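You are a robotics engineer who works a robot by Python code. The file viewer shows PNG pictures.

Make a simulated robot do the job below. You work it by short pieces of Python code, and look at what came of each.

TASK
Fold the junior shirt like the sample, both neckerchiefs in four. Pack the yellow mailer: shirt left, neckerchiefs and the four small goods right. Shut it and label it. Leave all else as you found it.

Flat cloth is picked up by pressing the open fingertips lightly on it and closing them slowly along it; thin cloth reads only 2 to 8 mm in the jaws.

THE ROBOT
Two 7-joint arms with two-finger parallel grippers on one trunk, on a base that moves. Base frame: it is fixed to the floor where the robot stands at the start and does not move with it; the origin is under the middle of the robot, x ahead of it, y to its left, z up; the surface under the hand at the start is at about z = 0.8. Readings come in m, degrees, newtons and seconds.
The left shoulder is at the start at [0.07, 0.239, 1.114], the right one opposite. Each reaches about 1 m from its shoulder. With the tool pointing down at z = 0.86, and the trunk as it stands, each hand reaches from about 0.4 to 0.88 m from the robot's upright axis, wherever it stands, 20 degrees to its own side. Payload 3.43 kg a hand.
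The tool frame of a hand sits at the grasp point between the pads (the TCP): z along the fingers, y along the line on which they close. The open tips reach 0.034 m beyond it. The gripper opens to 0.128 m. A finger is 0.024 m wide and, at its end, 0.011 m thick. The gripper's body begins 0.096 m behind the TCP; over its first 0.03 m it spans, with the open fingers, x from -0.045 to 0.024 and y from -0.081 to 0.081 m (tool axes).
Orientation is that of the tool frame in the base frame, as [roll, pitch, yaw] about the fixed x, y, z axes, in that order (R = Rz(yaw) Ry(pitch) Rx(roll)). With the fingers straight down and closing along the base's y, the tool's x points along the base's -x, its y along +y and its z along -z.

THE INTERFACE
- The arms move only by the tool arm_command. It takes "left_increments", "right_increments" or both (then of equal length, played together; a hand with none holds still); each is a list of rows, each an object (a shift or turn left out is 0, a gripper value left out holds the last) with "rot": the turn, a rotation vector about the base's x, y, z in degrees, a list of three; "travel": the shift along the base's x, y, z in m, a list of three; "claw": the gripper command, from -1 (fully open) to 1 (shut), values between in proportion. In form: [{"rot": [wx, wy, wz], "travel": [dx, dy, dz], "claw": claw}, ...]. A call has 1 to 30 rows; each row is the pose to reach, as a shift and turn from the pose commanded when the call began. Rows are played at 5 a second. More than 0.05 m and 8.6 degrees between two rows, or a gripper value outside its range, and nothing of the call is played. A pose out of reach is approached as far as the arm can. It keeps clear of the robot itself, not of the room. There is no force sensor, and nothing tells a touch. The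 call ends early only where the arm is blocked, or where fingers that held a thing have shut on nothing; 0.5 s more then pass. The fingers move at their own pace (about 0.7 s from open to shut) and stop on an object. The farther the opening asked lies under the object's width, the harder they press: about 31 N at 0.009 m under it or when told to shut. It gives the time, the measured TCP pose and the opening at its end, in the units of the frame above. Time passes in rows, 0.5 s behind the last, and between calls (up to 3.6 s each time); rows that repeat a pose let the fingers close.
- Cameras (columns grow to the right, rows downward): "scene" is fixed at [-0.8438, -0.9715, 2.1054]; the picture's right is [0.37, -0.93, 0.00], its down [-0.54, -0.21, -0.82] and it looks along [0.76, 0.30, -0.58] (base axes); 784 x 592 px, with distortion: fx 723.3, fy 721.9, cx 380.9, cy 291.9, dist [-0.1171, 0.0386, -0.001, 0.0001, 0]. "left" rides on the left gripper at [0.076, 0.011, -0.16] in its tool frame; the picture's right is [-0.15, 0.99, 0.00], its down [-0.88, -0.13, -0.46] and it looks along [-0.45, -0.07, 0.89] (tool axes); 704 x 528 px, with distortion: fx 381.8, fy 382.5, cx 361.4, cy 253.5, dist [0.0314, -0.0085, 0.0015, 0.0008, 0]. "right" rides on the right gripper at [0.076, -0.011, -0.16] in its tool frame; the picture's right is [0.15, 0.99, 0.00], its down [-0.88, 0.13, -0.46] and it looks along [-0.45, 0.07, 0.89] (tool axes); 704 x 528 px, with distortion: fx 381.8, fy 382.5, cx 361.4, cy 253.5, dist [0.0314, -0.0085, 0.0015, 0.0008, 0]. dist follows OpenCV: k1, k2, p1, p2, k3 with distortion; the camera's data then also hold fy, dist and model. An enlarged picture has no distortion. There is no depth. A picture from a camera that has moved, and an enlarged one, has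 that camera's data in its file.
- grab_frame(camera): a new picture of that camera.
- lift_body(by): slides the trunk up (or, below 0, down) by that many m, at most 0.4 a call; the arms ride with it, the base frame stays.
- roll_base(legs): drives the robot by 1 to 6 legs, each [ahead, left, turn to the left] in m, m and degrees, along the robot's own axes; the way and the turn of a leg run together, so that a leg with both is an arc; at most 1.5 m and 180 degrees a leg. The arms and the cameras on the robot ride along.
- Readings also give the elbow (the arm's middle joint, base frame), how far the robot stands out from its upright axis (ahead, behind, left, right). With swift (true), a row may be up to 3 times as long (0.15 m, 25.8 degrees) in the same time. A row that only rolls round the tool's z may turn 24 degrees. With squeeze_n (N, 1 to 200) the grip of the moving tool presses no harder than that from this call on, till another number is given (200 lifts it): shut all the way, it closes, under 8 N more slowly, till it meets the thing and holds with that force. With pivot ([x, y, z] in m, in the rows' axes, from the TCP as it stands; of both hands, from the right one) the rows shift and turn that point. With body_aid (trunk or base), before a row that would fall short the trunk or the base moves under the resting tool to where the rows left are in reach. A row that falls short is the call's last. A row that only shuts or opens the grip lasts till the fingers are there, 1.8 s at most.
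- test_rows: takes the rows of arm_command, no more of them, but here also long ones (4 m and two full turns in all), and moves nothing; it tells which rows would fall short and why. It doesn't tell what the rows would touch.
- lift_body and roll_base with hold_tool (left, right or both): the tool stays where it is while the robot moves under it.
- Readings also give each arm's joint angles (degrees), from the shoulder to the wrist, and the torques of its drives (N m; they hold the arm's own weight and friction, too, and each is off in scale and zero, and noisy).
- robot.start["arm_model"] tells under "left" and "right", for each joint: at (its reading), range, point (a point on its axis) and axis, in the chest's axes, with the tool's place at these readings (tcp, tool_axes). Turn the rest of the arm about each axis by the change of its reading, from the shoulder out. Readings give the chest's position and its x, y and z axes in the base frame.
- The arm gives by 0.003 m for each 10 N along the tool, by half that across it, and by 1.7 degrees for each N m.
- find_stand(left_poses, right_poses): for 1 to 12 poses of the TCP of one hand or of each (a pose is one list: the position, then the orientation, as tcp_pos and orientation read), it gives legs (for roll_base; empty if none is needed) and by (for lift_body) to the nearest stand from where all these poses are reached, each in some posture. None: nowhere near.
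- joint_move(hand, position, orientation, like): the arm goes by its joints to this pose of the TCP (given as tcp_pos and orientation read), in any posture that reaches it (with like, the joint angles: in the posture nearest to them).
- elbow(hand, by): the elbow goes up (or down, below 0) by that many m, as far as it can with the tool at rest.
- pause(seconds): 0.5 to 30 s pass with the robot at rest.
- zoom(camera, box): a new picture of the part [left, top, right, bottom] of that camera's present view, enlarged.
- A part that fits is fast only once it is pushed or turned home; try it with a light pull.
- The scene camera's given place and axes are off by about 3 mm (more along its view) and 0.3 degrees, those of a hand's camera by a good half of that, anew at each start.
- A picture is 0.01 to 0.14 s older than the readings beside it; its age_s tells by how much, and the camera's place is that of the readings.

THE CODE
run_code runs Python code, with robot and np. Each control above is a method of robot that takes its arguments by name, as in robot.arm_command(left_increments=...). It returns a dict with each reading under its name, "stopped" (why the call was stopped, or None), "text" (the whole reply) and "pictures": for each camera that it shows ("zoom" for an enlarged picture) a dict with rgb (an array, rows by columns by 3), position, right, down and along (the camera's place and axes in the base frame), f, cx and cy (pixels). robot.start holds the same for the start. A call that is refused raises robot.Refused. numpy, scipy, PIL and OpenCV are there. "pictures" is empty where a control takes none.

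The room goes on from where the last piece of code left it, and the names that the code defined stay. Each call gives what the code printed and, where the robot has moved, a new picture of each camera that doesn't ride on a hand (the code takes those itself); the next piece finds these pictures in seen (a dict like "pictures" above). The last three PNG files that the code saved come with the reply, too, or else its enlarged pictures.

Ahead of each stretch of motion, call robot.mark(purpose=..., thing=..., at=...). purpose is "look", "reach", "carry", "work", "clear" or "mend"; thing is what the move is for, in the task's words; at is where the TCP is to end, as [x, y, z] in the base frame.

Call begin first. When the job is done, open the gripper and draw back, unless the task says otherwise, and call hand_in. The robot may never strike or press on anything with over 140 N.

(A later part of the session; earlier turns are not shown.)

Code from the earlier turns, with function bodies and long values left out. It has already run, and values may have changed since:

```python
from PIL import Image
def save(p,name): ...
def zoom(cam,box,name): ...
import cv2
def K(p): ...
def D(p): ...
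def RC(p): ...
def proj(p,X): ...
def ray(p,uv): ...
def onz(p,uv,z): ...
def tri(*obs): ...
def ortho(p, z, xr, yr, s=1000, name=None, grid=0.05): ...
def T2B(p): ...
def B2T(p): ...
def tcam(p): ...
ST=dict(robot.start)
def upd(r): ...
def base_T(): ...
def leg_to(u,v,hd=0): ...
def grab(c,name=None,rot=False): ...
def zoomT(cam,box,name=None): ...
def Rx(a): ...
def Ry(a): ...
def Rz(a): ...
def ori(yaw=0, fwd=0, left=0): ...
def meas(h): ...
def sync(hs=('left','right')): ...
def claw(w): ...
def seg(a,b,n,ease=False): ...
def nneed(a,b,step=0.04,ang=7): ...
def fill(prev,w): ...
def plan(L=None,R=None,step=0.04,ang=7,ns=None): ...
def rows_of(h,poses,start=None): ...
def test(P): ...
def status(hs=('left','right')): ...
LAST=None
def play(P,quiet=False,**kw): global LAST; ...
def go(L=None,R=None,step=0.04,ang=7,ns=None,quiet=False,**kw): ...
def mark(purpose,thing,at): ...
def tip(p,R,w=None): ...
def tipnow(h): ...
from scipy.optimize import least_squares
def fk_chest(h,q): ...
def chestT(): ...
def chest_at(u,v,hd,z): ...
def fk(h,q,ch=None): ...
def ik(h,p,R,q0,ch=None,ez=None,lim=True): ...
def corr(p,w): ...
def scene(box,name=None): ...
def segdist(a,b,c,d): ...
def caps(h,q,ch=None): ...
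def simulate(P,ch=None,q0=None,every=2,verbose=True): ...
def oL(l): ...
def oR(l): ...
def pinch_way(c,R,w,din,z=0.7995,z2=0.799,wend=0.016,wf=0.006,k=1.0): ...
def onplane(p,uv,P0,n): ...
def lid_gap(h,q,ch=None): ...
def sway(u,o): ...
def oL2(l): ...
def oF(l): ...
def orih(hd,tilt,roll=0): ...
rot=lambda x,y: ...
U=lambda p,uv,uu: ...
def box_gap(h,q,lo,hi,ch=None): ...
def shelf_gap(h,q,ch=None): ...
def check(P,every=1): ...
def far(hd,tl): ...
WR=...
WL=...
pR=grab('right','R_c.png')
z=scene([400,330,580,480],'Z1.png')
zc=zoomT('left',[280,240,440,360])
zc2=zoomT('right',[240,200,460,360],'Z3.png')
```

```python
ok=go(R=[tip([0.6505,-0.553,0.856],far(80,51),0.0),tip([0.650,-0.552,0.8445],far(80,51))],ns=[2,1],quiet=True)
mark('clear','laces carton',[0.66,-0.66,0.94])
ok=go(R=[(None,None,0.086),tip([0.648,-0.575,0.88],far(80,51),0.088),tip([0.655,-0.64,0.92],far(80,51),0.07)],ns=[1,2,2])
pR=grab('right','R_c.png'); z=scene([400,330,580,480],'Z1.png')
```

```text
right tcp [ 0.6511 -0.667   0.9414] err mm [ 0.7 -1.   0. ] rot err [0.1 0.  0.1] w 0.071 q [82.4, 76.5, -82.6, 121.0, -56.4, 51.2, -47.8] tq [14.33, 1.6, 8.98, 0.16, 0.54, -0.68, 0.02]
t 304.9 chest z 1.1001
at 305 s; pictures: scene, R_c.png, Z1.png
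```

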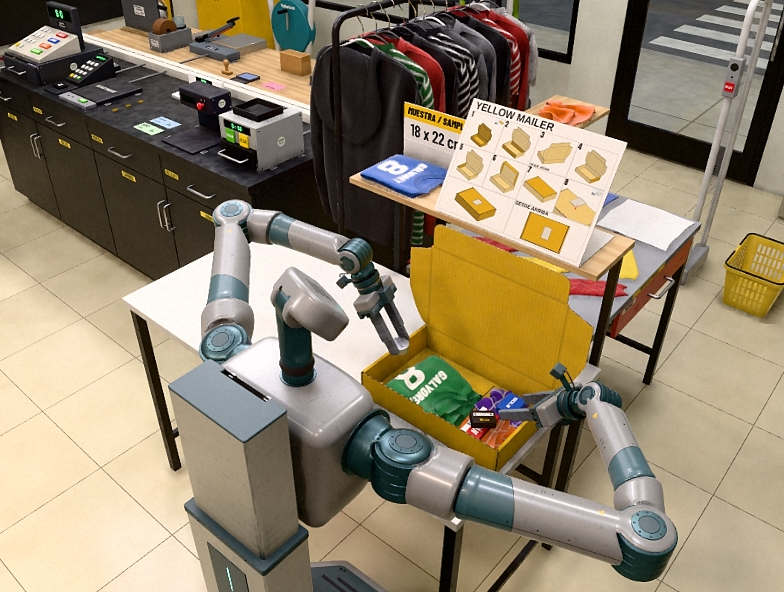

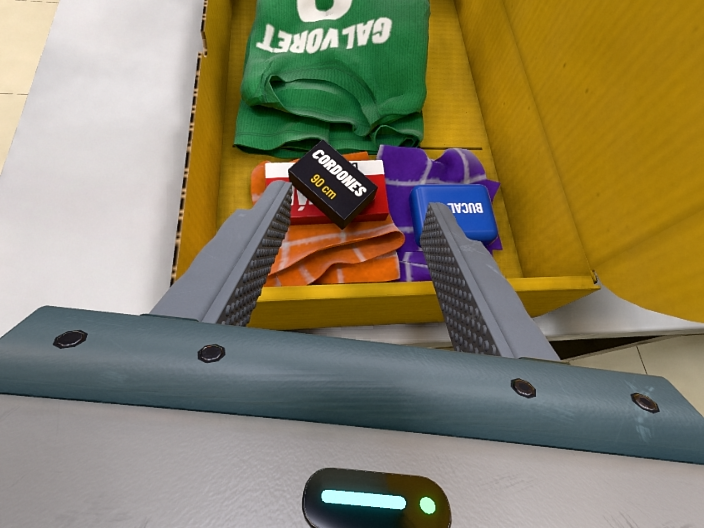

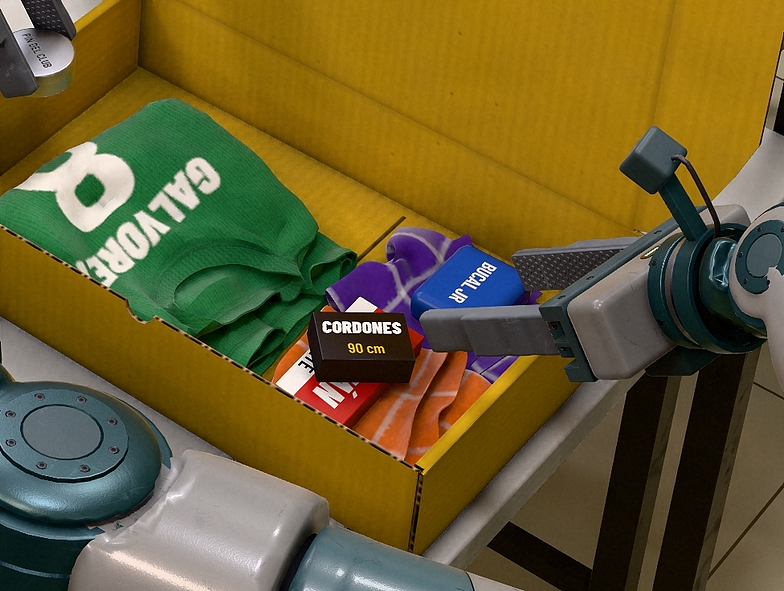

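```python
zs=scene([400,215,600,400],'Z1.png')
WL=[tip([0.622,-0.45,0.93],orih(-83,25),0.0),tip([0.610,-0.575,0.90],orih(-89,22)),tip([0.608,-0.612,0.865],orih(-90,21)),tip([0.608,-0.619,0.822],orih(-90,21))]
WR=[tip([0.68,-0.73,0.945],far(83,54),0.04),tip([0.73,-0.785,0.955],far(86,57),0.01),tip([0.765,-0.79,0.958],far(87,59),0.0),tip([0.79,-0.785,0.96],far(88,60),0.0)]
P=plan(L=WL,R=WR,ns=[None,None,2,3])
o=check(P,2); r=test(P)
```

```text
1 [0, 0] arms 0.28 ('l', (0.102, 'body'), (0.174, 'body'), [108, 39, -99, 127, 99, -57, 8]) ('r', (0.1, 'body'), (0.218, 'body'), [82, 78, -81, 113, -49, 58, -58])
3 [0, 0] arms 0.26 ('l', (0.106, 'body'), (0.177, 'body'), [108, 28, -98, 123, 99, -57, 11]) ('r', (0.117, 'fing'), (0.229, 'body'), [82, 79, -80, 105, -43, 65, -67])
5 [0, 0] arms 0.23 ('l', (0.108, 'body'), (0.184, 'upper'), [107, 18, -99, 117, 97, -57, 13]) ('r', (0.094, 'fing'), (0.232, 'cam'), [81, 76, -79, 95, -40, 71, -73])
7 [0, 0] arms 0.22 ('l', (0.111, 'body'), (0.17, 'upper'), [105, 8, -99, 110, 98, -57, 12]) ('r', (0.08, 'fing'), (0.238, 'cam'), [81, 73, -78, 85, -38, 78, -78])
9 [0, 0] arms 0.20 ('l', (0.112, 'body'), (0.165, 'upper'), [103, 2, -101, 105, 95, -56, 12]) ('r', (0.055, 'fing'), (0.23, 'cam'), [82, 67, -78, 75, -36, 83, -81])
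11 [0, 0] arms 0.19 ('l', (0.112, 'body'), (0.162, 'upper'), [100, 1, -103, 105, 92, -55, 13]) ('r', (0.042, 'fing'), (0.221, 'cam'), [82, 64, -78, 71, -36, 84, -83])
12 [0, 0] arms 0.19 ('l', (0.112, 'body'), (0.161, 'upper'), [99, 1, -104, 104, 91, -54, 13]) ('r', (0.037, 'fing'), (0.217, 'cam'), [82, 63, -78, 68, -36, 85, -83])
every row is in reach
at 305 s; pictures: scene, Z1.png
```

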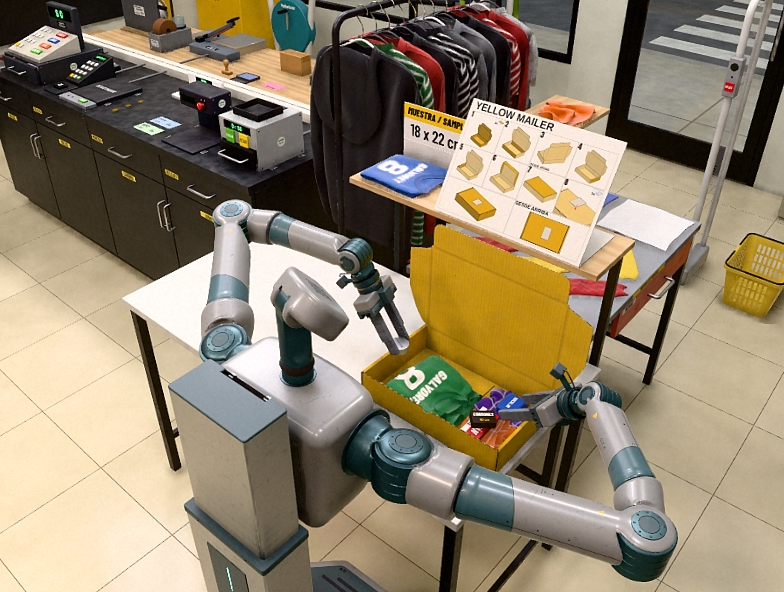

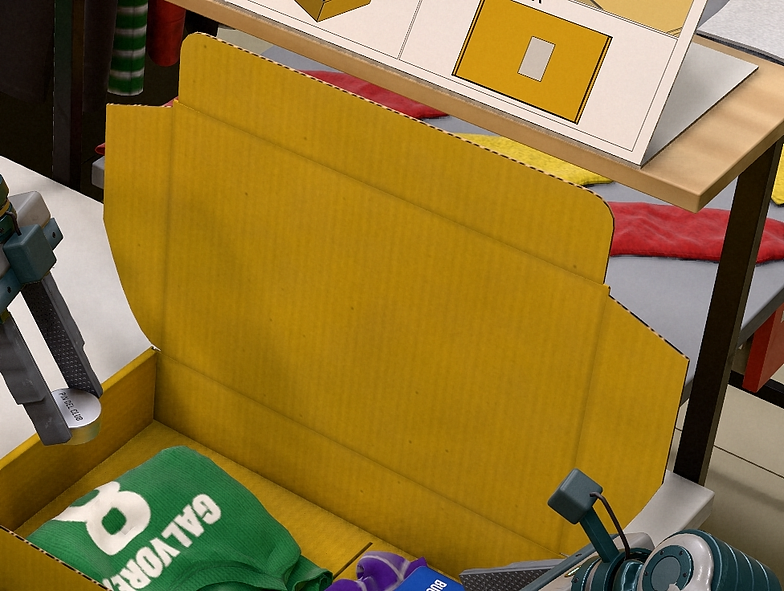

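```python
for nm,uv in [('R top in',(609,293)),('R top out',(688,360)),('R knee',(665,483)),('R mid',(630,520)),('R crease top',(598,288)),('R crease bot',(562,550)),('tuck R base',(604,283)),('tuck R side',(613,222)),('tuck top R',(596,194)),('tuck top L',(200,34)),('tuck L base',(178,98)),('L top in',(171,107)),('L top out',(106,104)),('L knee',(104,220)),('L mid',(125,300)),('L bot',(155,347)),('L crease',(168,200))]:
    print(nm,U(zs,uv,0.813))
mark('carry','pin tin',[0.608,-0.607,0.854])
ok=play(P)
pL=grab('left','L_c.png',rot=True); pR=grab('right','R_c.png')
```

```text
R top in [ 0.813 -0.665  1.132]
R top out [ 0.813 -0.732  1.104]
R knee [ 0.813 -0.735  0.99 ]
R mid [ 0.813 -0.714  0.942]
R crease top [ 0.813 -0.656  1.132]
R crease bot [ 0.813 -0.666  0.882]
tuck R base [ 0.813 -0.66   1.138]
tuck R side [ 0.813 -0.658  1.191]
tuck top R [ 0.813 -0.642  1.208]
tuck top L [ 0.813 -0.293  1.208]
tuck L base [ 0.813 -0.275  1.142]
L top in [ 0.813 -0.268  1.131]
L top out [ 0.813 -0.202  1.107]
L knee [ 0.813 -0.203  0.99 ]
L mid [ 0.813 -0.229  0.916]
L bot [ 0.813 -0.264  0.882]
L crease [ 0.813 -0.27   1.04 ]
left tcp [ 0.6087 -0.6079  0.8529] err mm [ 0.7 -1.1 -0.8] rot err [ 0.  -0.1  0.2] w 0.0507 q [99.7, 0.8, -104.1, 105.5, 90.0, -53.6, 15.0] tq [17.69, 0.84, 10.18, -0.48, -0.51, 0.53, -0.02]
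right tcp [ 0.7895 -0.8154  0.9767] err mm [ 0.5 -1.  -0.3] rot err [0.1 0.2 0. ] w 0.0129 q [83.9, 63.8, -80.3, 70.0, -34.6, 84.4, -83.2] tq [21.28, 2.19, 9.21, 0.33, 1.13, -0.12, -0.11]
t 308.9 chest z 1.1003
at 309 s; pictures: scene, L_c.png, R_c.png
```

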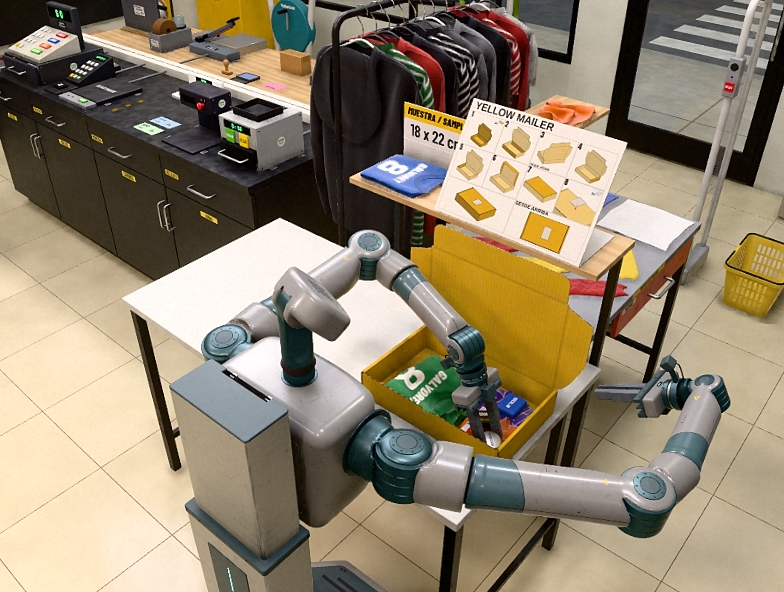

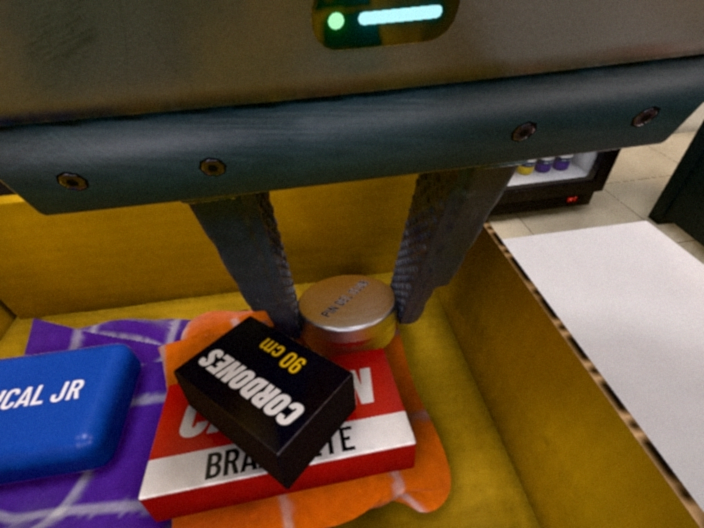

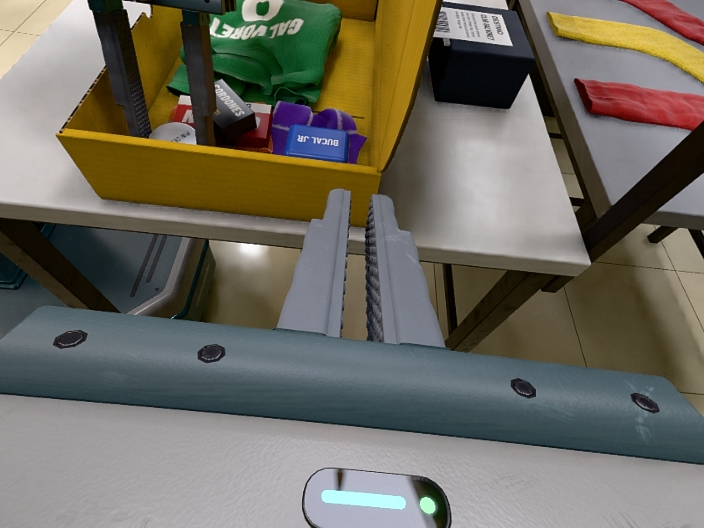

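```python
ok=go(L=[tip([0.608,-0.619,0.8205],orih(-90,21),0.0)],ns=[1],quiet=True)
mark('clear','pin tin',[0.62,-0.52,0.96])
ok=go(L=[(None,None,0.060),tip([0.607,-0.617,0.865],orih(-90,21),0.061),tip([0.612,-0.59,0.905],orih(-89,23),0.06),tip([0.63,-0.50,0.94],orih(-87,29),0.05)],ns=[1,2,2,3])
pL=grab('left','L_c.png',rot=True); zr=zoomT('right',[50,0,400,230],'Z2.png')
```

```text
left tcp [ 0.6301 -0.4843  0.9696] err mm [ 0.9 -0.7 -0.1] rot err [-0.2 -0.1  0.1] w 0.05 q [105.7, 23.4, -95.8, 118.7, 98.6, -54.6, 8.1] tq [16.66, -0.69, 9.85, -1.49, -0.37, 0.57, -0.09]
t 312.2 chest z 1.1009
at 312 s; pictures: scene, L_c.png, Z2.png
```

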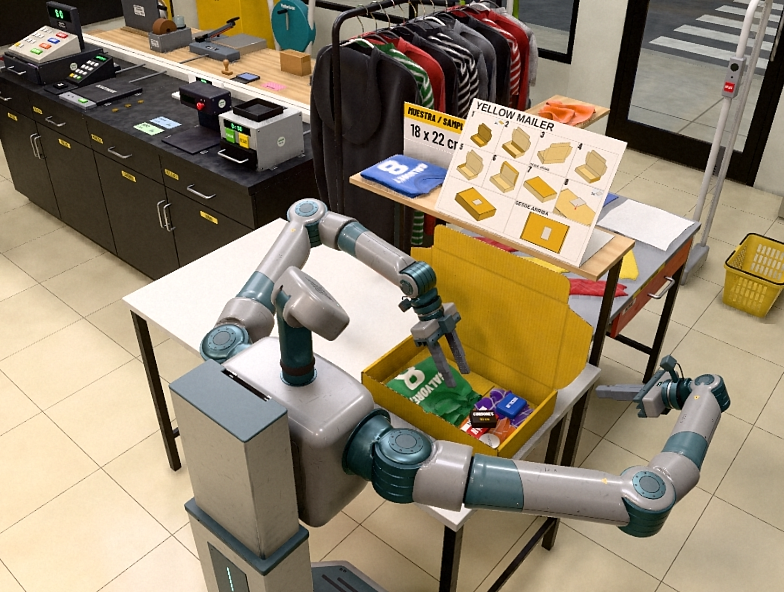

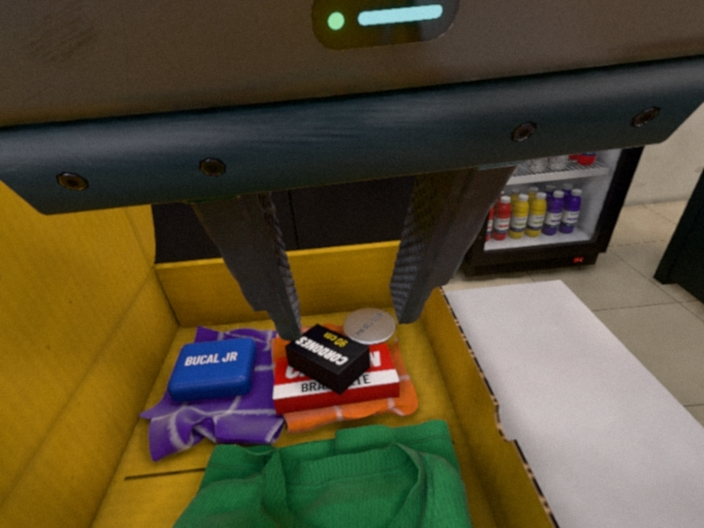

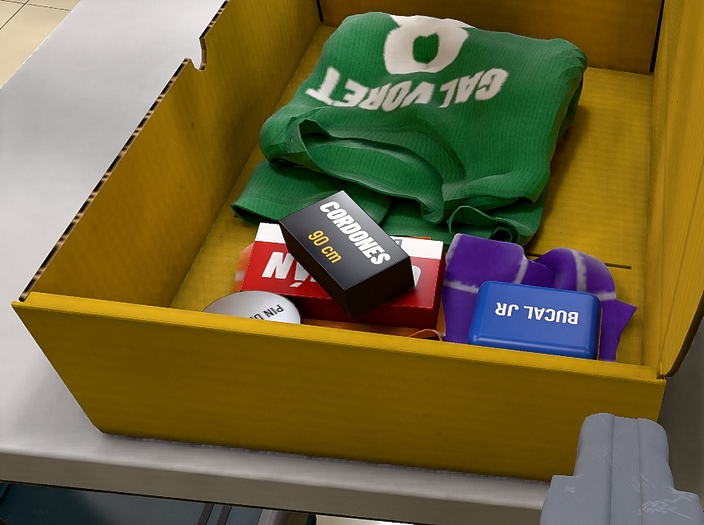

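```python
RLf=orih(-84,62); RRf=far(88,60); zf=0.975
mir=lambda p:[p[0],-0.932-p[1],p[2]]
WL=[tip([0.68,-0.27,0.96],orih(-84,45),0.02),tip([0.76,-0.165,0.97],orih(-84,57),0.0),tip([0.825,-0.155,zf],RLf,0.0),tip([0.840,-0.19,zf],RLf),tip([0.838,-0.214,zf],RLf)]
WR=[(None,None,0.0),tip([0.80,-0.783,0.965],RRf),tip([0.828,-0.775,zf],RRf),tip([0.840,-0.745,zf],RRf),tip([0.838,-0.718,zf],RRf)]
arc=[[0.822,-0.718,zf],[0.801,-0.712,zf],[0.782,-0.694,zf],[0.768,-0.6695,zf],[0.764,-0.6555,zf]]
P=plan(L=WL+[tip(mir(p),RLf) for p in arc],R=WR+[tip(p,RRf) for p in arc])
o=check(P,2); r=test(P)
```

```text
1 [0, 0] arms 0.35 ('l', (0.081, 'body'), (0.154, 'body'), [103, 35, -95, 122, 101, -53, -1]) ('r', (0.037, 'fing'), (0.217, 'cam'), [84, 63, -80, 69, -35, 85, -84])
3 [0, 0] arms 0.36 ('l', (0.069, 'body'), (0.144, 'body'), [100, 46, -93, 122, 106, -53, -13]) ('r', (0.037, 'fing'), (0.217, 'cam'), [84, 63, -80, 69, -35, 85, -84])
5 [0, 0] arms 0.36 ('l', (0.057, 'body'), (0.135, 'body'), [97, 56, -90, 120, 114, -54, -26]) ('r', (0.037, 'fing'), (0.217, 'cam'), [84, 63, -80, 69, -35, 85, -84])
7 [0, 0] arms 0.36 ('l', (0.056, 'body'), (0.118, 'body'), [92, 63, -86, 113, 123, -56, -42]) ('r', (0.035, 'fing'), (0.216, 'cam'), [84, 63, -80, 68, -35, 85, -84])
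9 [0, 0] arms 0.36 ('l', (0.057, 'fing'), (0.098, 'body'), [87, 64, -82, 101, 133, -61, -57]) ('r', (0.032, 'fing'), (0.213, 'cam'), [84, 62, -80, 67, -35, 85, -84])
11 [0, 0] arms 0.36 ('l', (0.023, 'fing'), (0.068, 'fore'), [84, 61, -79, 87, 140, -67, -68]) ('r', (0.025, 'fing'), (0.202, 'cam'), [85, 59, -80, 63, -35, 87, -84])
13 [0, 0] arms 0.36 ('l', (0.007, 'fing'), (0.043, 'fore'), [83, 53, -78, 78, 141, -67, -70]) ('r', (0.008, 'fing'), (0.163, 'cam'), [86, 55, -81, 61, -36, 85, -82])
15 [0, 0] arms 0.36 ('l', (-0.012, 'fing'), (0.053, 'fore'), [83, 54, -79, 84, 140, -63, -67]) ('r', (-0.011, 'fing'), (0.142, 'cam'), [86, 58, -81, 71, -36, 79, -78])
17 [0, 0] arms 0.36 ('l', (0.016, 'fing'), (0.081, 'fore'), [83, 58, -80, 95, 138, -56, -62]) ('r', (0.015, 'fing'), (0.139, 'cam'), [85, 63, -81, 83, -36, 73, -74])
19 [0, 0] arms 0.35 ('l', (0.015, 'body'), (0.096, 'body'), [84, 57, -81, 101, 135, -51, -57]) ('r', (0.02, 'body'), (0.123, 'cam'), [85, 63, -81, 91, -38, 66, -70])
every row is in reach
at 312 s; pictures: scene
```

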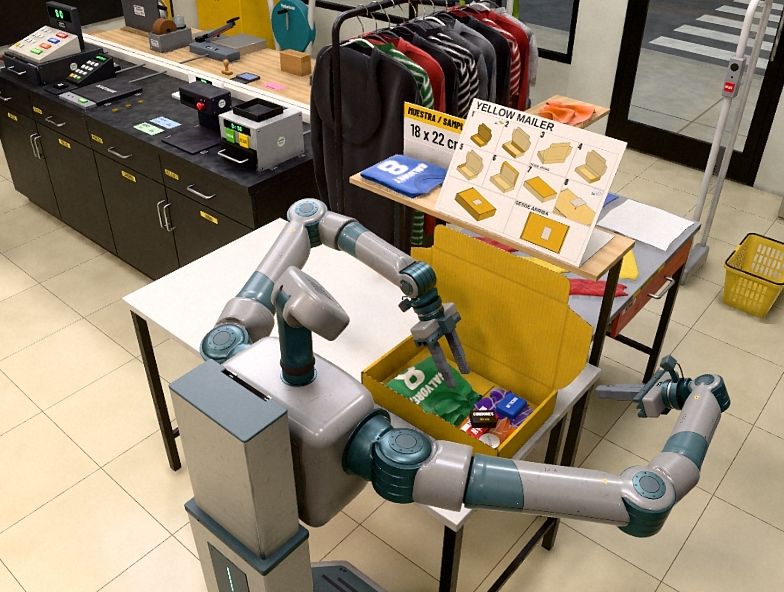

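```python
mark('reach','side flaps of the mailer lid',[0.837,-0.747,0.992])
ok=go(L=WL,R=WR,step=0.045,ang=8,squeeze_n=15)
pL=grab('left','L_c.png',rot=True); pR=grab('right','R_c.png')
```

```text
left tcp [ 0.8356 -0.1846  0.991 ] err mm [ 0.7 -0.5  0. ] rot err [ 0.2 -0.   0.1] w 0.0 q [85.0, 53.0, -80.7, 81.7, 141.2, -63.0, -68.0] tq [17.15, 0.84, 10.52, 1.02, 0.65, 0.48, -0.07]
right tcp [ 0.8369 -0.7485  0.9918] err mm [-0.1 -1.  -0.2] rot err [0.  0.2 0. ] w 0.0 q [85.7, 55.8, -79.7, 67.2, -36.3, 81.1, -78.6] tq [24.44, 1.22, 9.16, 1.32, 1.11, -0.18, -0.12]
t 316.2 chest z 1.0985
at 316 s; pictures: scene, L_c.png, R_c.png
```

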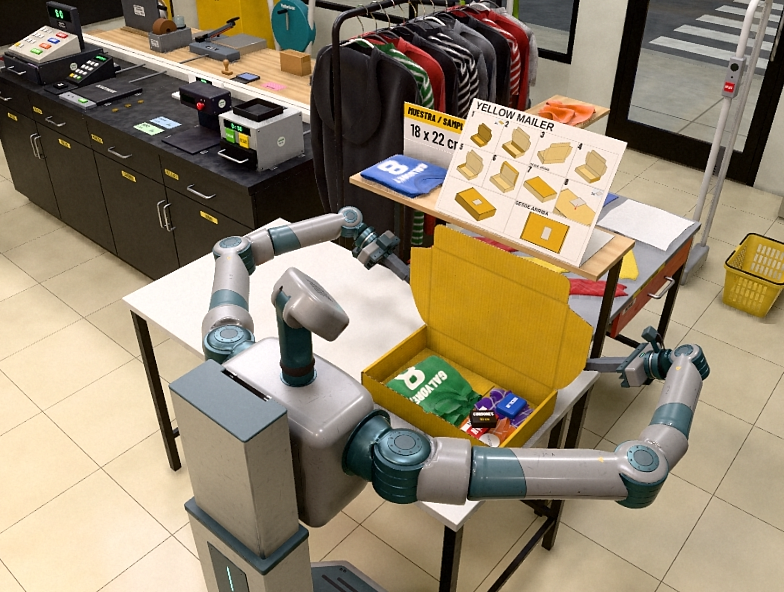

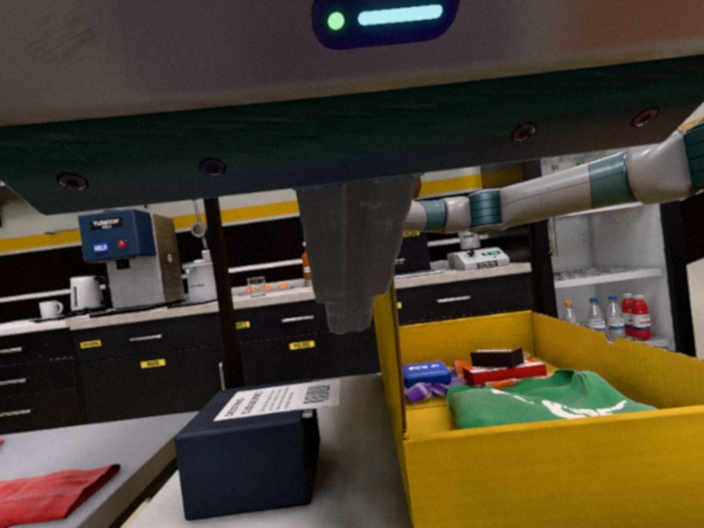

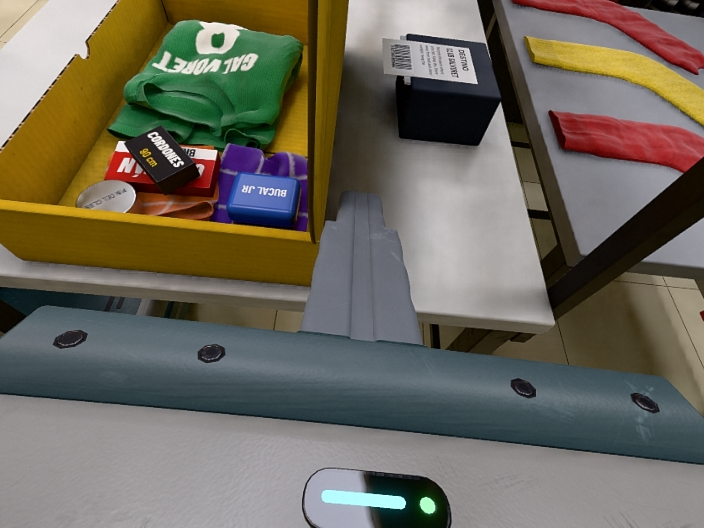

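```python
lab_R=zoomT('right',[375,15,505,150],'Z1.png'); lab_L=zoomT('left',[350,70,540,170]); Image.fromarray(lab_L['rgb'][::-1,::-1]).save('Z2.png')
mark('work','side flaps of the mailer lid',[0.763,-0.685,0.992])
ok=go(L=[tip(mir(p),RLf) for p in arc],R=[tip(p,RRf) for p in arc],ns=[1,2,2,2,1])
pL=grab('left'); pR=grab('right','R_c.png'); z=scene([400,215,620,480])
```

```text
left tcp [ 0.7625 -0.2399  0.9906] err mm [ 1.7  6.8 -0.4] rot err [ 0.1 -0.1  0.2] w 0.0 q [85.5, 57.8, -83.0, 101.6, 136.6, -50.3, -58.0] tq [15.83, -6.65, 11.83, 6.31, 2.63, 1.16, 0.05]
right tcp [ 0.7632 -0.6938  0.9939] err mm [ 0.2 -8.9  1.9] rot err [1.4 0.1 0.2] w 0.0 q [84.1, 64.1, -80.1, 90.7, -36.0, 67.8, -71.2] tq [19.49, -8.42, 9.21, 5.34, 1.5, -0.83, 0.09]
t 318.3 chest z 1.0997
at 318 s; pictures: scene, Z1.png, Z2.png, R_c.png
```

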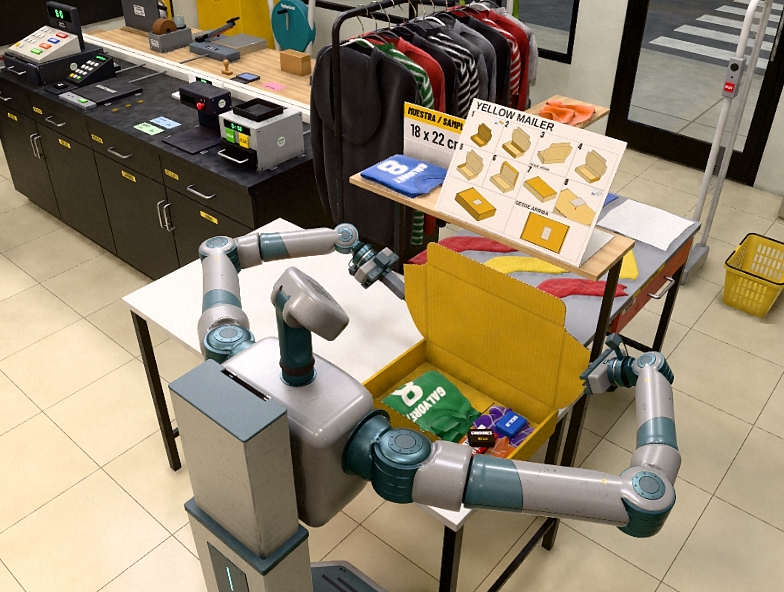

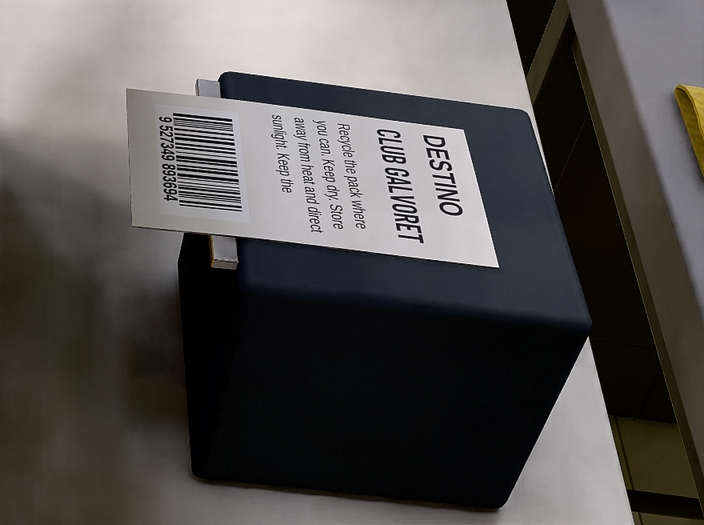

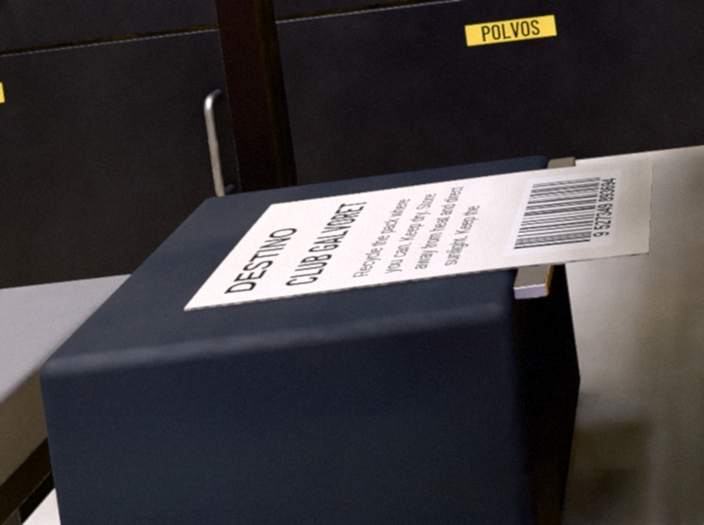

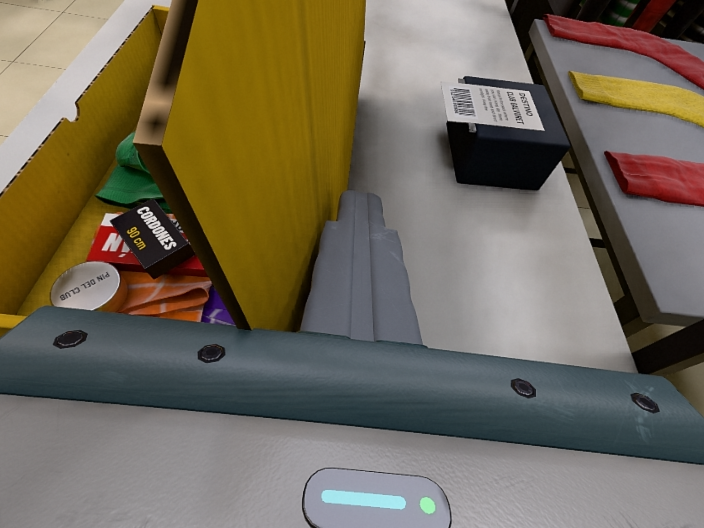

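```python
z=scene([350,225,620,490],'Z1.png'); pL=grab('left','L_c.png',rot=True)
print(LAST['text'][-600:])
```

```text
tation: [-179.6, -61.4, 68.6]
right_width: 0.0
right_joint angles: [84.1, 64.1, -80.1, 90.7, -36.0, 67.8, -71.2]
right_joint torques: [19.49, -8.42, 9.21, 5.34, 1.5, -0.83, 0.09]
right_elbow: [0.076, -1.11, 1.084]
left joints allow a turn about the tool's z of: [130.0, -250.0]
right joints allow a turn about the tool's z of: [270.0, -110.0]
trunk travel left (down, up): [-0.581, 0.359]
robot x, y, heading: [0.0037, -0.44, -19.0]
stands out: [0.67, 0.3, 0.66, 0.68]
chest position: [0.0069, -0.4418, 1.0997]
chest axes: [[0.9465, -0.3226, -0.004], [0.3226, 0.9465, 0.0002], [0.0037, -0.0014, 1.0]]
at 318 s; pictures: Z1.png, L_c.png
```

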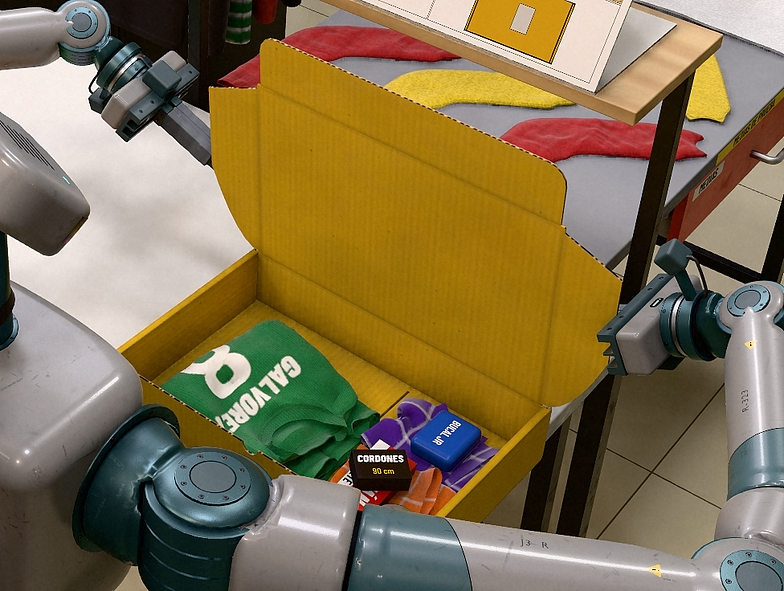

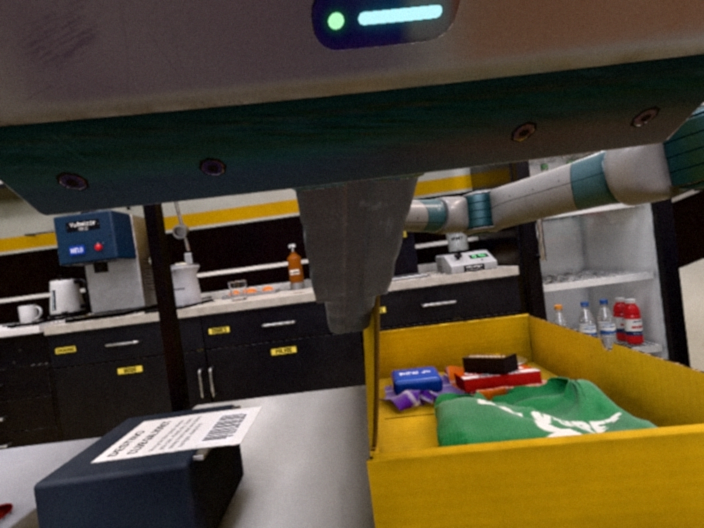

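```python
rl=lambda x,y:(703-x,527-y)
print('back-left top',onz(z,(256,250),0.879),tri((z,(256,250)),(pL,rl(372,459))))
print('back-right top',onz(z,(547,408),0.879))
print('front-left top',onz(z,(119,349),0.879))
print('front-right top',onz(pL,rl(528,313),0.879))
print('R flap top outer',tri((z,(622,279)),(pR,(137,143))))
for uu in (0.72,0.735,0.75): print(uu,'tuck base L',U(z,(259,86),uu),'R',U(z,(563,226),uu),'Lflap',U(z,(210,88),uu),U(z,(212,170),uu),'Rflap',U(z,(622,279),uu),U(z,(610,360),uu))
for h in ('left','right'):
    p,R_,_=fk(h,np.array(ST[h+'_joint angles'])); print(h,np.round(p+0.034*R_[:,2],3),np.round(p-0.096*R_[:,2],3))
zz=scene([385,245,435,315],'Z1.png'); zz2=scene([550,320,630,410],'Z2.png')
```

```text
back-left top [ 0.7634 -0.2981  0.879 ] (array([ 0.761 , -0.2987,  0.8795]), [1.2042878138745323, 2.5104482314509253])
back-right top [ 0.7516 -0.7085  0.879 ]
front-left top [ 0.5187 -0.289   0.879 ]
front-right top [ 0.4767 -0.7206  0.879 ]
R flap top outer (array([ 0.7287, -0.7674,  1.1086]), [0.12873619790693439, 0.785489704081718])
0.72 tuck base L [ 0.72  -0.323  1.152] R [ 0.72  -0.701  1.146] Lflap [ 0.72  -0.254  1.121] [ 0.72  -0.26   1.007] Rflap [ 0.72  -0.77   1.116] [ 0.72  -0.776  1.013]
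0.735 tuck base L [ 0.735 -0.312  1.14 ] R [ 0.735 -0.695  1.134] Lflap [ 0.735 -0.242  1.108] [ 0.735 -0.248  0.993] Rflap [ 0.735 -0.765  1.103] [ 0.735 -0.771  0.999]
0.75 tuck base L [ 0.75  -0.302  1.128] R [ 0.75  -0.689  1.122] Lflap [ 0.75  -0.231  1.096] [ 0.75  -0.237  0.98 ] Rflap [ 0.75  -0.76   1.091] [ 0.75  -0.766  0.985]
left [ 0.762 -0.269  0.977] [ 0.749 -0.155  1.038]
right [ 0.76  -0.663  0.98 ] [ 0.756 -0.777  1.042]
at 318 s; pictures: Z1.png, Z2.png
```

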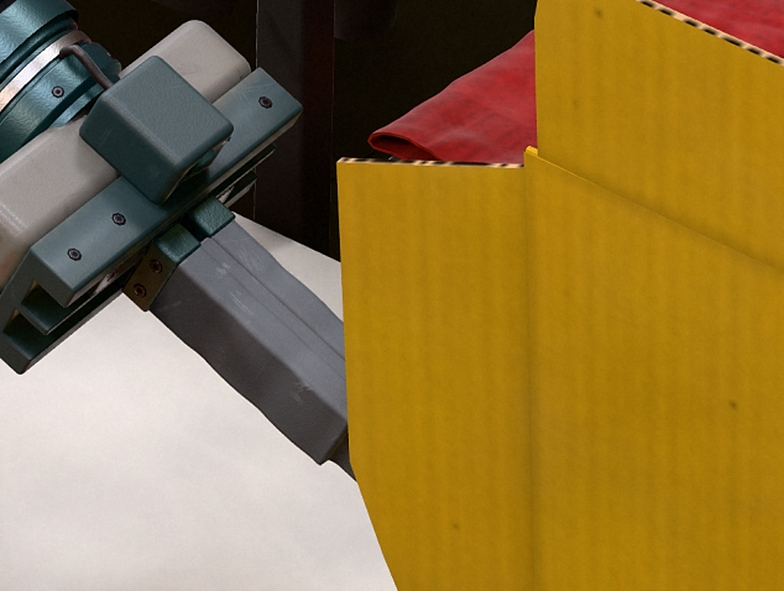

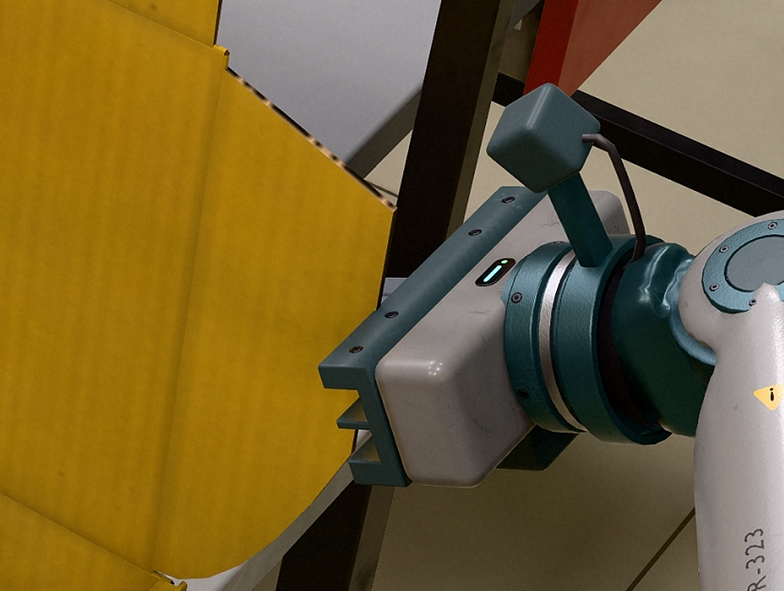

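```python
mark('mend','side flaps of the mailer lid',[0.775,-0.835,1.02])
WL=[tip([0.768,-0.258,0.977],RLf,0.0),tip([0.782,-0.225,0.985],RLf),tip([0.782,-0.185,1.005],orih(-86,64),0.0)]
WR=[tip([0.768,-0.677,0.977],RRf,0.0),tip([0.782,-0.73,0.985],RRf),tip([0.778,-0.805,1.005],far(88,58),0.0)]
ok=go(L=WL,R=WR,ns=[2,2,2])
z=scene([370,215,620,470],'Z1.png'); pL=grab('left','L_c.png',rot=True); pR=grab('right','R_c.png')
```

```text
left tcp [ 0.7806 -0.1545  1.0194] err mm [ 0.8  0.  -0.5] rot err [-0.1 -0.2 -0.1] w 0.0 q [85.4, 60.7, -79.0, 89.4, 144.8, -65.1, -68.5] tq [15.03, 0.95, 10.81, 1.15, 0.75, 0.47, -0.06]
right tcp [ 0.7771 -0.8354  1.0231] err mm [ 0.1 -1.6  0.1] rot err [ 0.2  0.  -0. ] w 0.0 q [89.3, 65.4, -80.0, 69.5, -35.9, 89.2, -79.5] tq [21.66, -0.2, 8.86, 0.57, 0.94, -0.08, 0.0]
t 320.1 chest z 1.0981
at 320 s; pictures: scene, Z1.png, L_c.png, R_c.png
```

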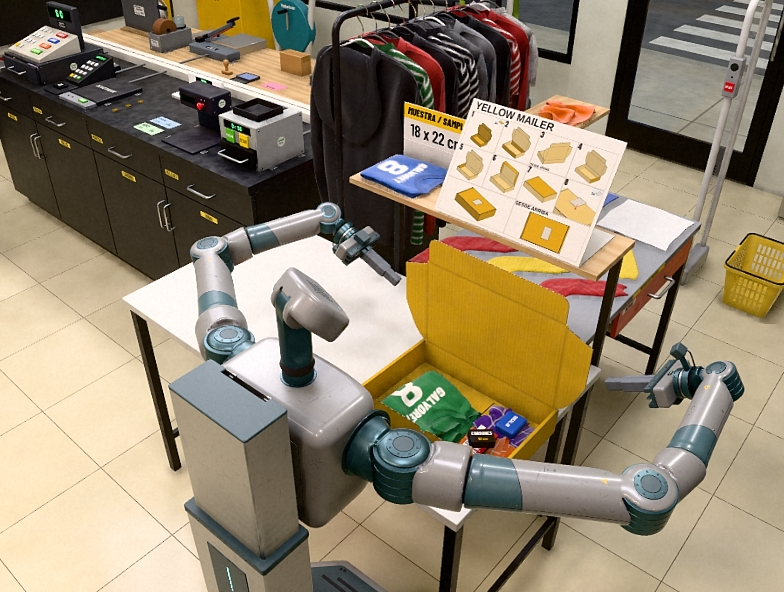

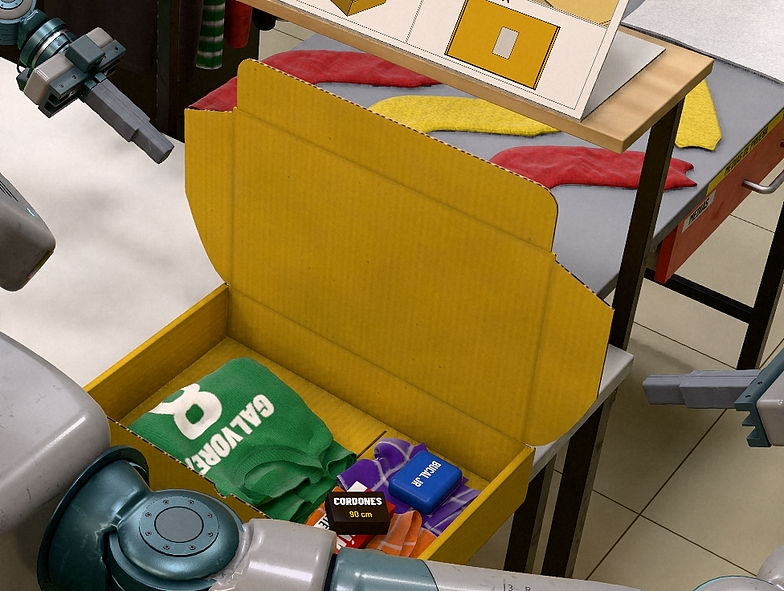

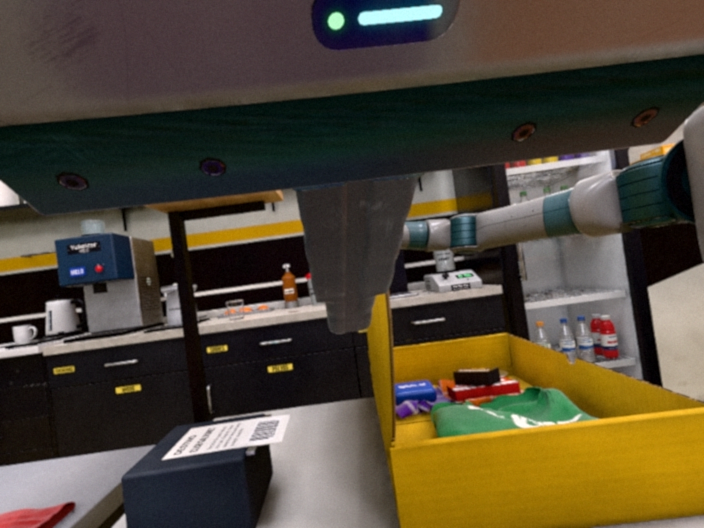

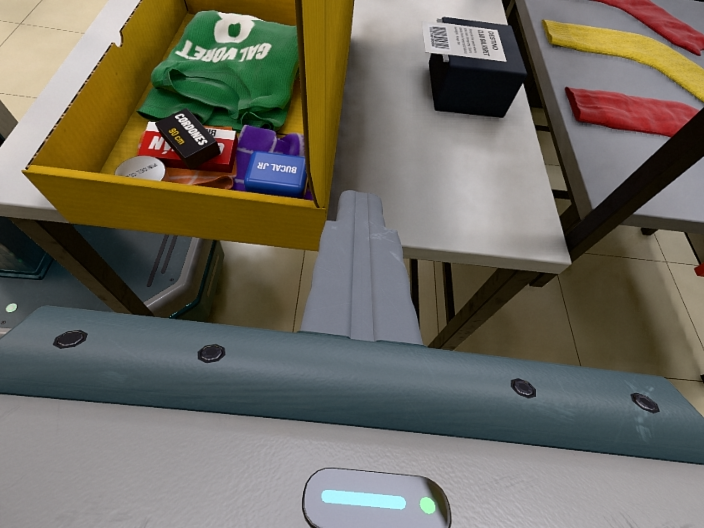

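```python
BX=dict(D=0.2645,B=0.210,S=0.260,BC=0.1965,BT=0.192,TT=0.068,FW=0.069,ZH=0.880)
def box_frame(x): return np.array([x[0],x[1],BX['ZH']]),Rz(x[2])
def lid_axes(x):
    H,Rb=box_frame(x); th=np.radians(x[3])
    es=Rb@[-np.cos(th),0,np.sin(th)]; en=Rb@[-np.sin(th),0,-np.cos(th)]  # along the panel, inward normal
    return H,es,Rb[:,1],en
def bpt(x,name):
    H,Rb=box_frame(x); H,es,eb,en=lid_axes(x); D,B=BX['D'],BX['B']
    if name[0]=='box': return H+Rb@np.array(name[1:],float)
    if name[0]=='lid': return H+es*name[1]+eb*name[2]
    if name[0]=='tuck':
        a=np.radians(x[6]); return H+es*BX['S']+(es*np.cos(a)+en*np.sin(a))*name[1]+eb*name[2]
    sg=1 if name[0]=='L' else -1; a=np.radians(x[4] if sg>0 else x[5])
    return H+es*name[1]+eb*sg*BX['BC']+(eb*sg*np.cos(a)+en*np.sin(a))*name[2]
def fit_box(obs,x0,free=range(7),verbose=True):
    x0=np.array(x0,float); free=list(free)
    def f(y):
        x=x0.copy(); x[free]=y; e=[]
        for cam,uv,nm in obs:
            p=bpt(x,nm); d=np.linalg.norm(p-cam['position'])
            e.append((np.ravel(proj(cam,p[None]))-np.array(uv))/cam['f']*d*1000)
        return np.concatenate(e)
    s=least_squares(f,x0[free],loss='soft_l1',f_scale=2,x_scale=np.array([.01,.01,2,2,5,5,5])[free]); x=x0.copy(); x[free]=s.x
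    if verbose: print('fit',np.round(x,4),'res mm',np.round(f(s.x).reshape(-1,2),0).astype(int).tolist())
    return x
D,B=BX['D'],BX['B']
obs=[(z,(228,286),('box',-0.002,0.199,0)),(z,(533,448),('box',0,-B,0)),(z,(83,391),('box',-D,B,0)),(z,(185,110),('L',0.226,0.069)),(z,(186,190),('L',0.11,0.069)),(z,(235,108),('lid',0.26,0.192)),(z,(553,254),('lid',0.26,-0.194)),
 (z,(614,307),('R',0.226,0.069)),(z,(598,405),('R',0.11,0.069)),(z,(254,59),('tuck',0.068,0.173)),(z,(542,185),('tuck',0.068,-0.176)),
 (pR,(23,172),('box',-D,-B,0)),(pR,(326,210),('box',0,-B,0)),(pR,(319,250),('box',0,-B,-0.079)),(pR,(68,222),('box',-D,-B,-0.079)),(pL,rl(390,449),('box',0,B,0)),(pL,rl(509,333),('box',-D+0.003,-0.2,0))]
xb=fit_box(obs,[0.757,-0.505,-1,86,0,0,0])
def draw_box(cam,x,name):
    im=cam['rgb'].copy()
    polys=[[('box',0,B,0),('box',-D,B,0),('box',-D,-B,0),('box',0,-B,0),('box',0,B,0)],[('lid',0,0.1965),('lid',0.26,0.1965),('lid',0.26,-0.1965),('lid',0,-0.1965)],
      [('tuck',0,0.192),('tuck',0.05,0.192),('tuck',0.068,0.175),('tuck',0.068,-0.175),('tuck',0.05,-0.192),('tuck',0,-0.192)]]+[[(k,0.253,0),(k,0.226,0.069),(k,0.11,0.069),(k,0.062,0.052),(k,0.035,0.04),(k,0.003,0.003)] for k in 'LR']
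    for pl in polys:
        P3=np.array([bpt(x,n) for n in pl]); P3=np.concatenate([np.linspace(a,b_,12) for a,b_ in zip(P3[:-1],P3[1:])])
        ok_=((P3-cam['position'])@cam['along'])>0.03
        uv=proj(cam,P3)
        for i in range(len(uv)-1):
            if ok_[i] and ok_[i+1] and np.abs(uv[i:i+2]).max()<1500: cv2.line(im,tuple(np.round(uv[i]).astype(int).tolist()),tuple(np.round(uv[i+1]).astype(int).tolist()),(0,255,255),1)
    Image.fromarray(im).save(name)
draw_box(z,xb,'Z1.png'); draw_box(pR,xb,'Z2.png'); draw_box(pL,xb,'Z3.png')
```

```text
Traceback (most recent call last):
  File "code187", line 30, in <module>
    xb=fit_box(obs,[0.757,-0.505,-1,86,0,0,0])
  File "code187", line 23, in fit_box
    s=least_squares(f,x0[free],loss='soft_l1',f_scale=2,x_scale=np.array([.01,.01,2,2,5,5,5])[free]); x=x0.copy(); x[free]=s.x
  File "code187", line 21, in f
    e.append((np.ravel(proj(cam,p[None]))-np.array(uv))/cam['f']*d*1000)
                       ~~~~^^^^^^^^^^^^^
  File "code5", line 10, in proj
    x=c[:,0]/c[:,2]; y=c[:,1]/c[:,2]; k1,k2,p1,p2,k3=D(p)
                                                     ~^^^
TypeError: 'float' object is not callable
at 320 s; pictures: none, as the robot has not moved
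```

```python
import linecache, types
src=''.join(linecache.getlines('code5')); print(src[:1500])
used=set()
def names(c):
    s=set(c.co_names)
    for k in c.co_consts:
        if isinstance(k,types.CodeType): s|=names(k)
    return s
for n,f_ in list(globals().items()):
    if isinstance(f_,types.FunctionType) and f_.__code__.co_filename.startswith('code'): used|=names(f_.__code__)
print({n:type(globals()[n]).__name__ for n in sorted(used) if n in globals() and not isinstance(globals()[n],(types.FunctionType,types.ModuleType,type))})
```

```text
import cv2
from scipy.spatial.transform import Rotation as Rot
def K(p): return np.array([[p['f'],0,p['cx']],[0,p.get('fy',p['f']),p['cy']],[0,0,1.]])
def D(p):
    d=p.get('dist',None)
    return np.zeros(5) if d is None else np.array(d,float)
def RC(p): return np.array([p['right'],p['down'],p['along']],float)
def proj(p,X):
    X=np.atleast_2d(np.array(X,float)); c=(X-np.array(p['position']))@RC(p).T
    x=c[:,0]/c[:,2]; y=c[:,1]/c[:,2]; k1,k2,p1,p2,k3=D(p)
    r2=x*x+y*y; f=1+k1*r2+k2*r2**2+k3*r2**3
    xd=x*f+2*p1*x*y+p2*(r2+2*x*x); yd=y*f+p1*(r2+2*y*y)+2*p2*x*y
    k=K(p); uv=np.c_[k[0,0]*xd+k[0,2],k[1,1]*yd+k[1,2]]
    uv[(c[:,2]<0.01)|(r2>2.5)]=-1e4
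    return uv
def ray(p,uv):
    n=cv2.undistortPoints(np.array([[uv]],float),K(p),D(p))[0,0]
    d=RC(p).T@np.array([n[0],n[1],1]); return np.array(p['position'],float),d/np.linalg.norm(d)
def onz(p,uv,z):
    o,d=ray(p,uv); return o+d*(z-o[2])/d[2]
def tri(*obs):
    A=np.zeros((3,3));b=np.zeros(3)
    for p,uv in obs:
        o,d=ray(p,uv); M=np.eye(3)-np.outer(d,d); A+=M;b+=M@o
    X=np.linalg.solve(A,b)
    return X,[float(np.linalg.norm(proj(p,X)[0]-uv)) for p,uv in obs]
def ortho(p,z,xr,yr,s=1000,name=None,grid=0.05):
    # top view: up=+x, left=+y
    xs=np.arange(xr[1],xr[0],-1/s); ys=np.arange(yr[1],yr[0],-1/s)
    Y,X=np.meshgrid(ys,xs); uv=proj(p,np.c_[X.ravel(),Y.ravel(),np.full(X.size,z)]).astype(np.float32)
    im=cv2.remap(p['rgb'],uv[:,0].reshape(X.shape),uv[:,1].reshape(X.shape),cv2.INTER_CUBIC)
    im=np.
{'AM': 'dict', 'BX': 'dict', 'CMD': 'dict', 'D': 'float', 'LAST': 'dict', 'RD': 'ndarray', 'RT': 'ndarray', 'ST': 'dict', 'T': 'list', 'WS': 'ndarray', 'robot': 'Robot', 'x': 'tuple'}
at 320 s; pictures: none, as the robot has not moved
```

```python
def D(p):
    d=p.get('dist',None)
    return np.zeros(5) if d is None else np.array(d,float)
BD,BB=BX['D'],BX['B']
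def bpt(x,name):
    H,Rb=box_frame(x); H,es,eb,en=lid_axes(x)
    if name[0]=='box': return H+Rb@np.array(name[1:],float)
    if name[0]=='lid': return H+es*name[1]+eb*name[2]
    if name[0]=='tuck':
        a=np.radians(x[6]); return H+es*BX['S']+(es*np.cos(a)+en*np.sin(a))*name[1]+eb*name[2]
    sg=1 if name[0]=='L' else -1; a=np.radians(x[4] if sg>0 else x[5])
    return H+es*name[1]+eb*sg*BX['BC']+(eb*sg*np.cos(a)+en*np.sin(a))*name[2]
xb=fit_box(obs,[0.757,-0.505,-1,86,0,0,0])
def draw_box(cam,x,name):
    im=cam['rgb'].copy()
    polys=[[('box',0,BB,0),('box',-BD,BB,0),('box',-BD,-BB,0),('box',0,-BB,0),('box',0,BB,0)],[('lid',0,0.1965),('lid',0.26,0.1965),('lid',0.26,-0.1965),('lid',0,-0.1965)],
      [('tuck',0,0.192),('tuck',0.05,0.192),('tuck',0.068,0.175),('tuck',0.068,-0.175),('tuck',0.05,-0.192),('tuck',0,-0.192)]]+[[(k,0.253,0),(k,0.226,0.069),(k,0.11,0.069),(k,0.062,0.052),(k,0.035,0.04),(k,0.003,0.003)] for k in 'LR']
    for pl in polys:
        P3=np.array([bpt(x,n) for n in pl]); P3=np.concatenate([np.linspace(a,b_,12) for a,b_ in zip(P3[:-1],P3[1:])])
        uv=proj(cam,P3)
        for i in range(len(uv)-1):
            if np.abs(uv[i:i+2]).max()<1500: cv2.line(im,tuple(np.round(uv[i]).astype(int).tolist()),tuple(np.round(uv[i+1]).astype(int).tolist()),(0,255,255),1)
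    Image.fromarray(im).save(name)
draw_box(z,xb,'Z1.png'); draw_box(pR,xb,'Z2.png'); draw_box(pL,xb,'Z3.png')
```

```text
fit [ 0.7567 -0.5014 -1.3296 86.9573 -0.2287 -2.7358 -4.9812] res mm [[1, 0], [0, 0], [-15, 4], [-1, -2], [0, 0], [1, -1], [-3, -2], [0, 2], [-1, -9], [-1, 0], [3, 1], [-2, -1], [-5, 0], [0, 3], [1, 1], [2, -1], [5, -3]]
at 320 s; pictures: Z1.png, Z2.png, Z3.png
```

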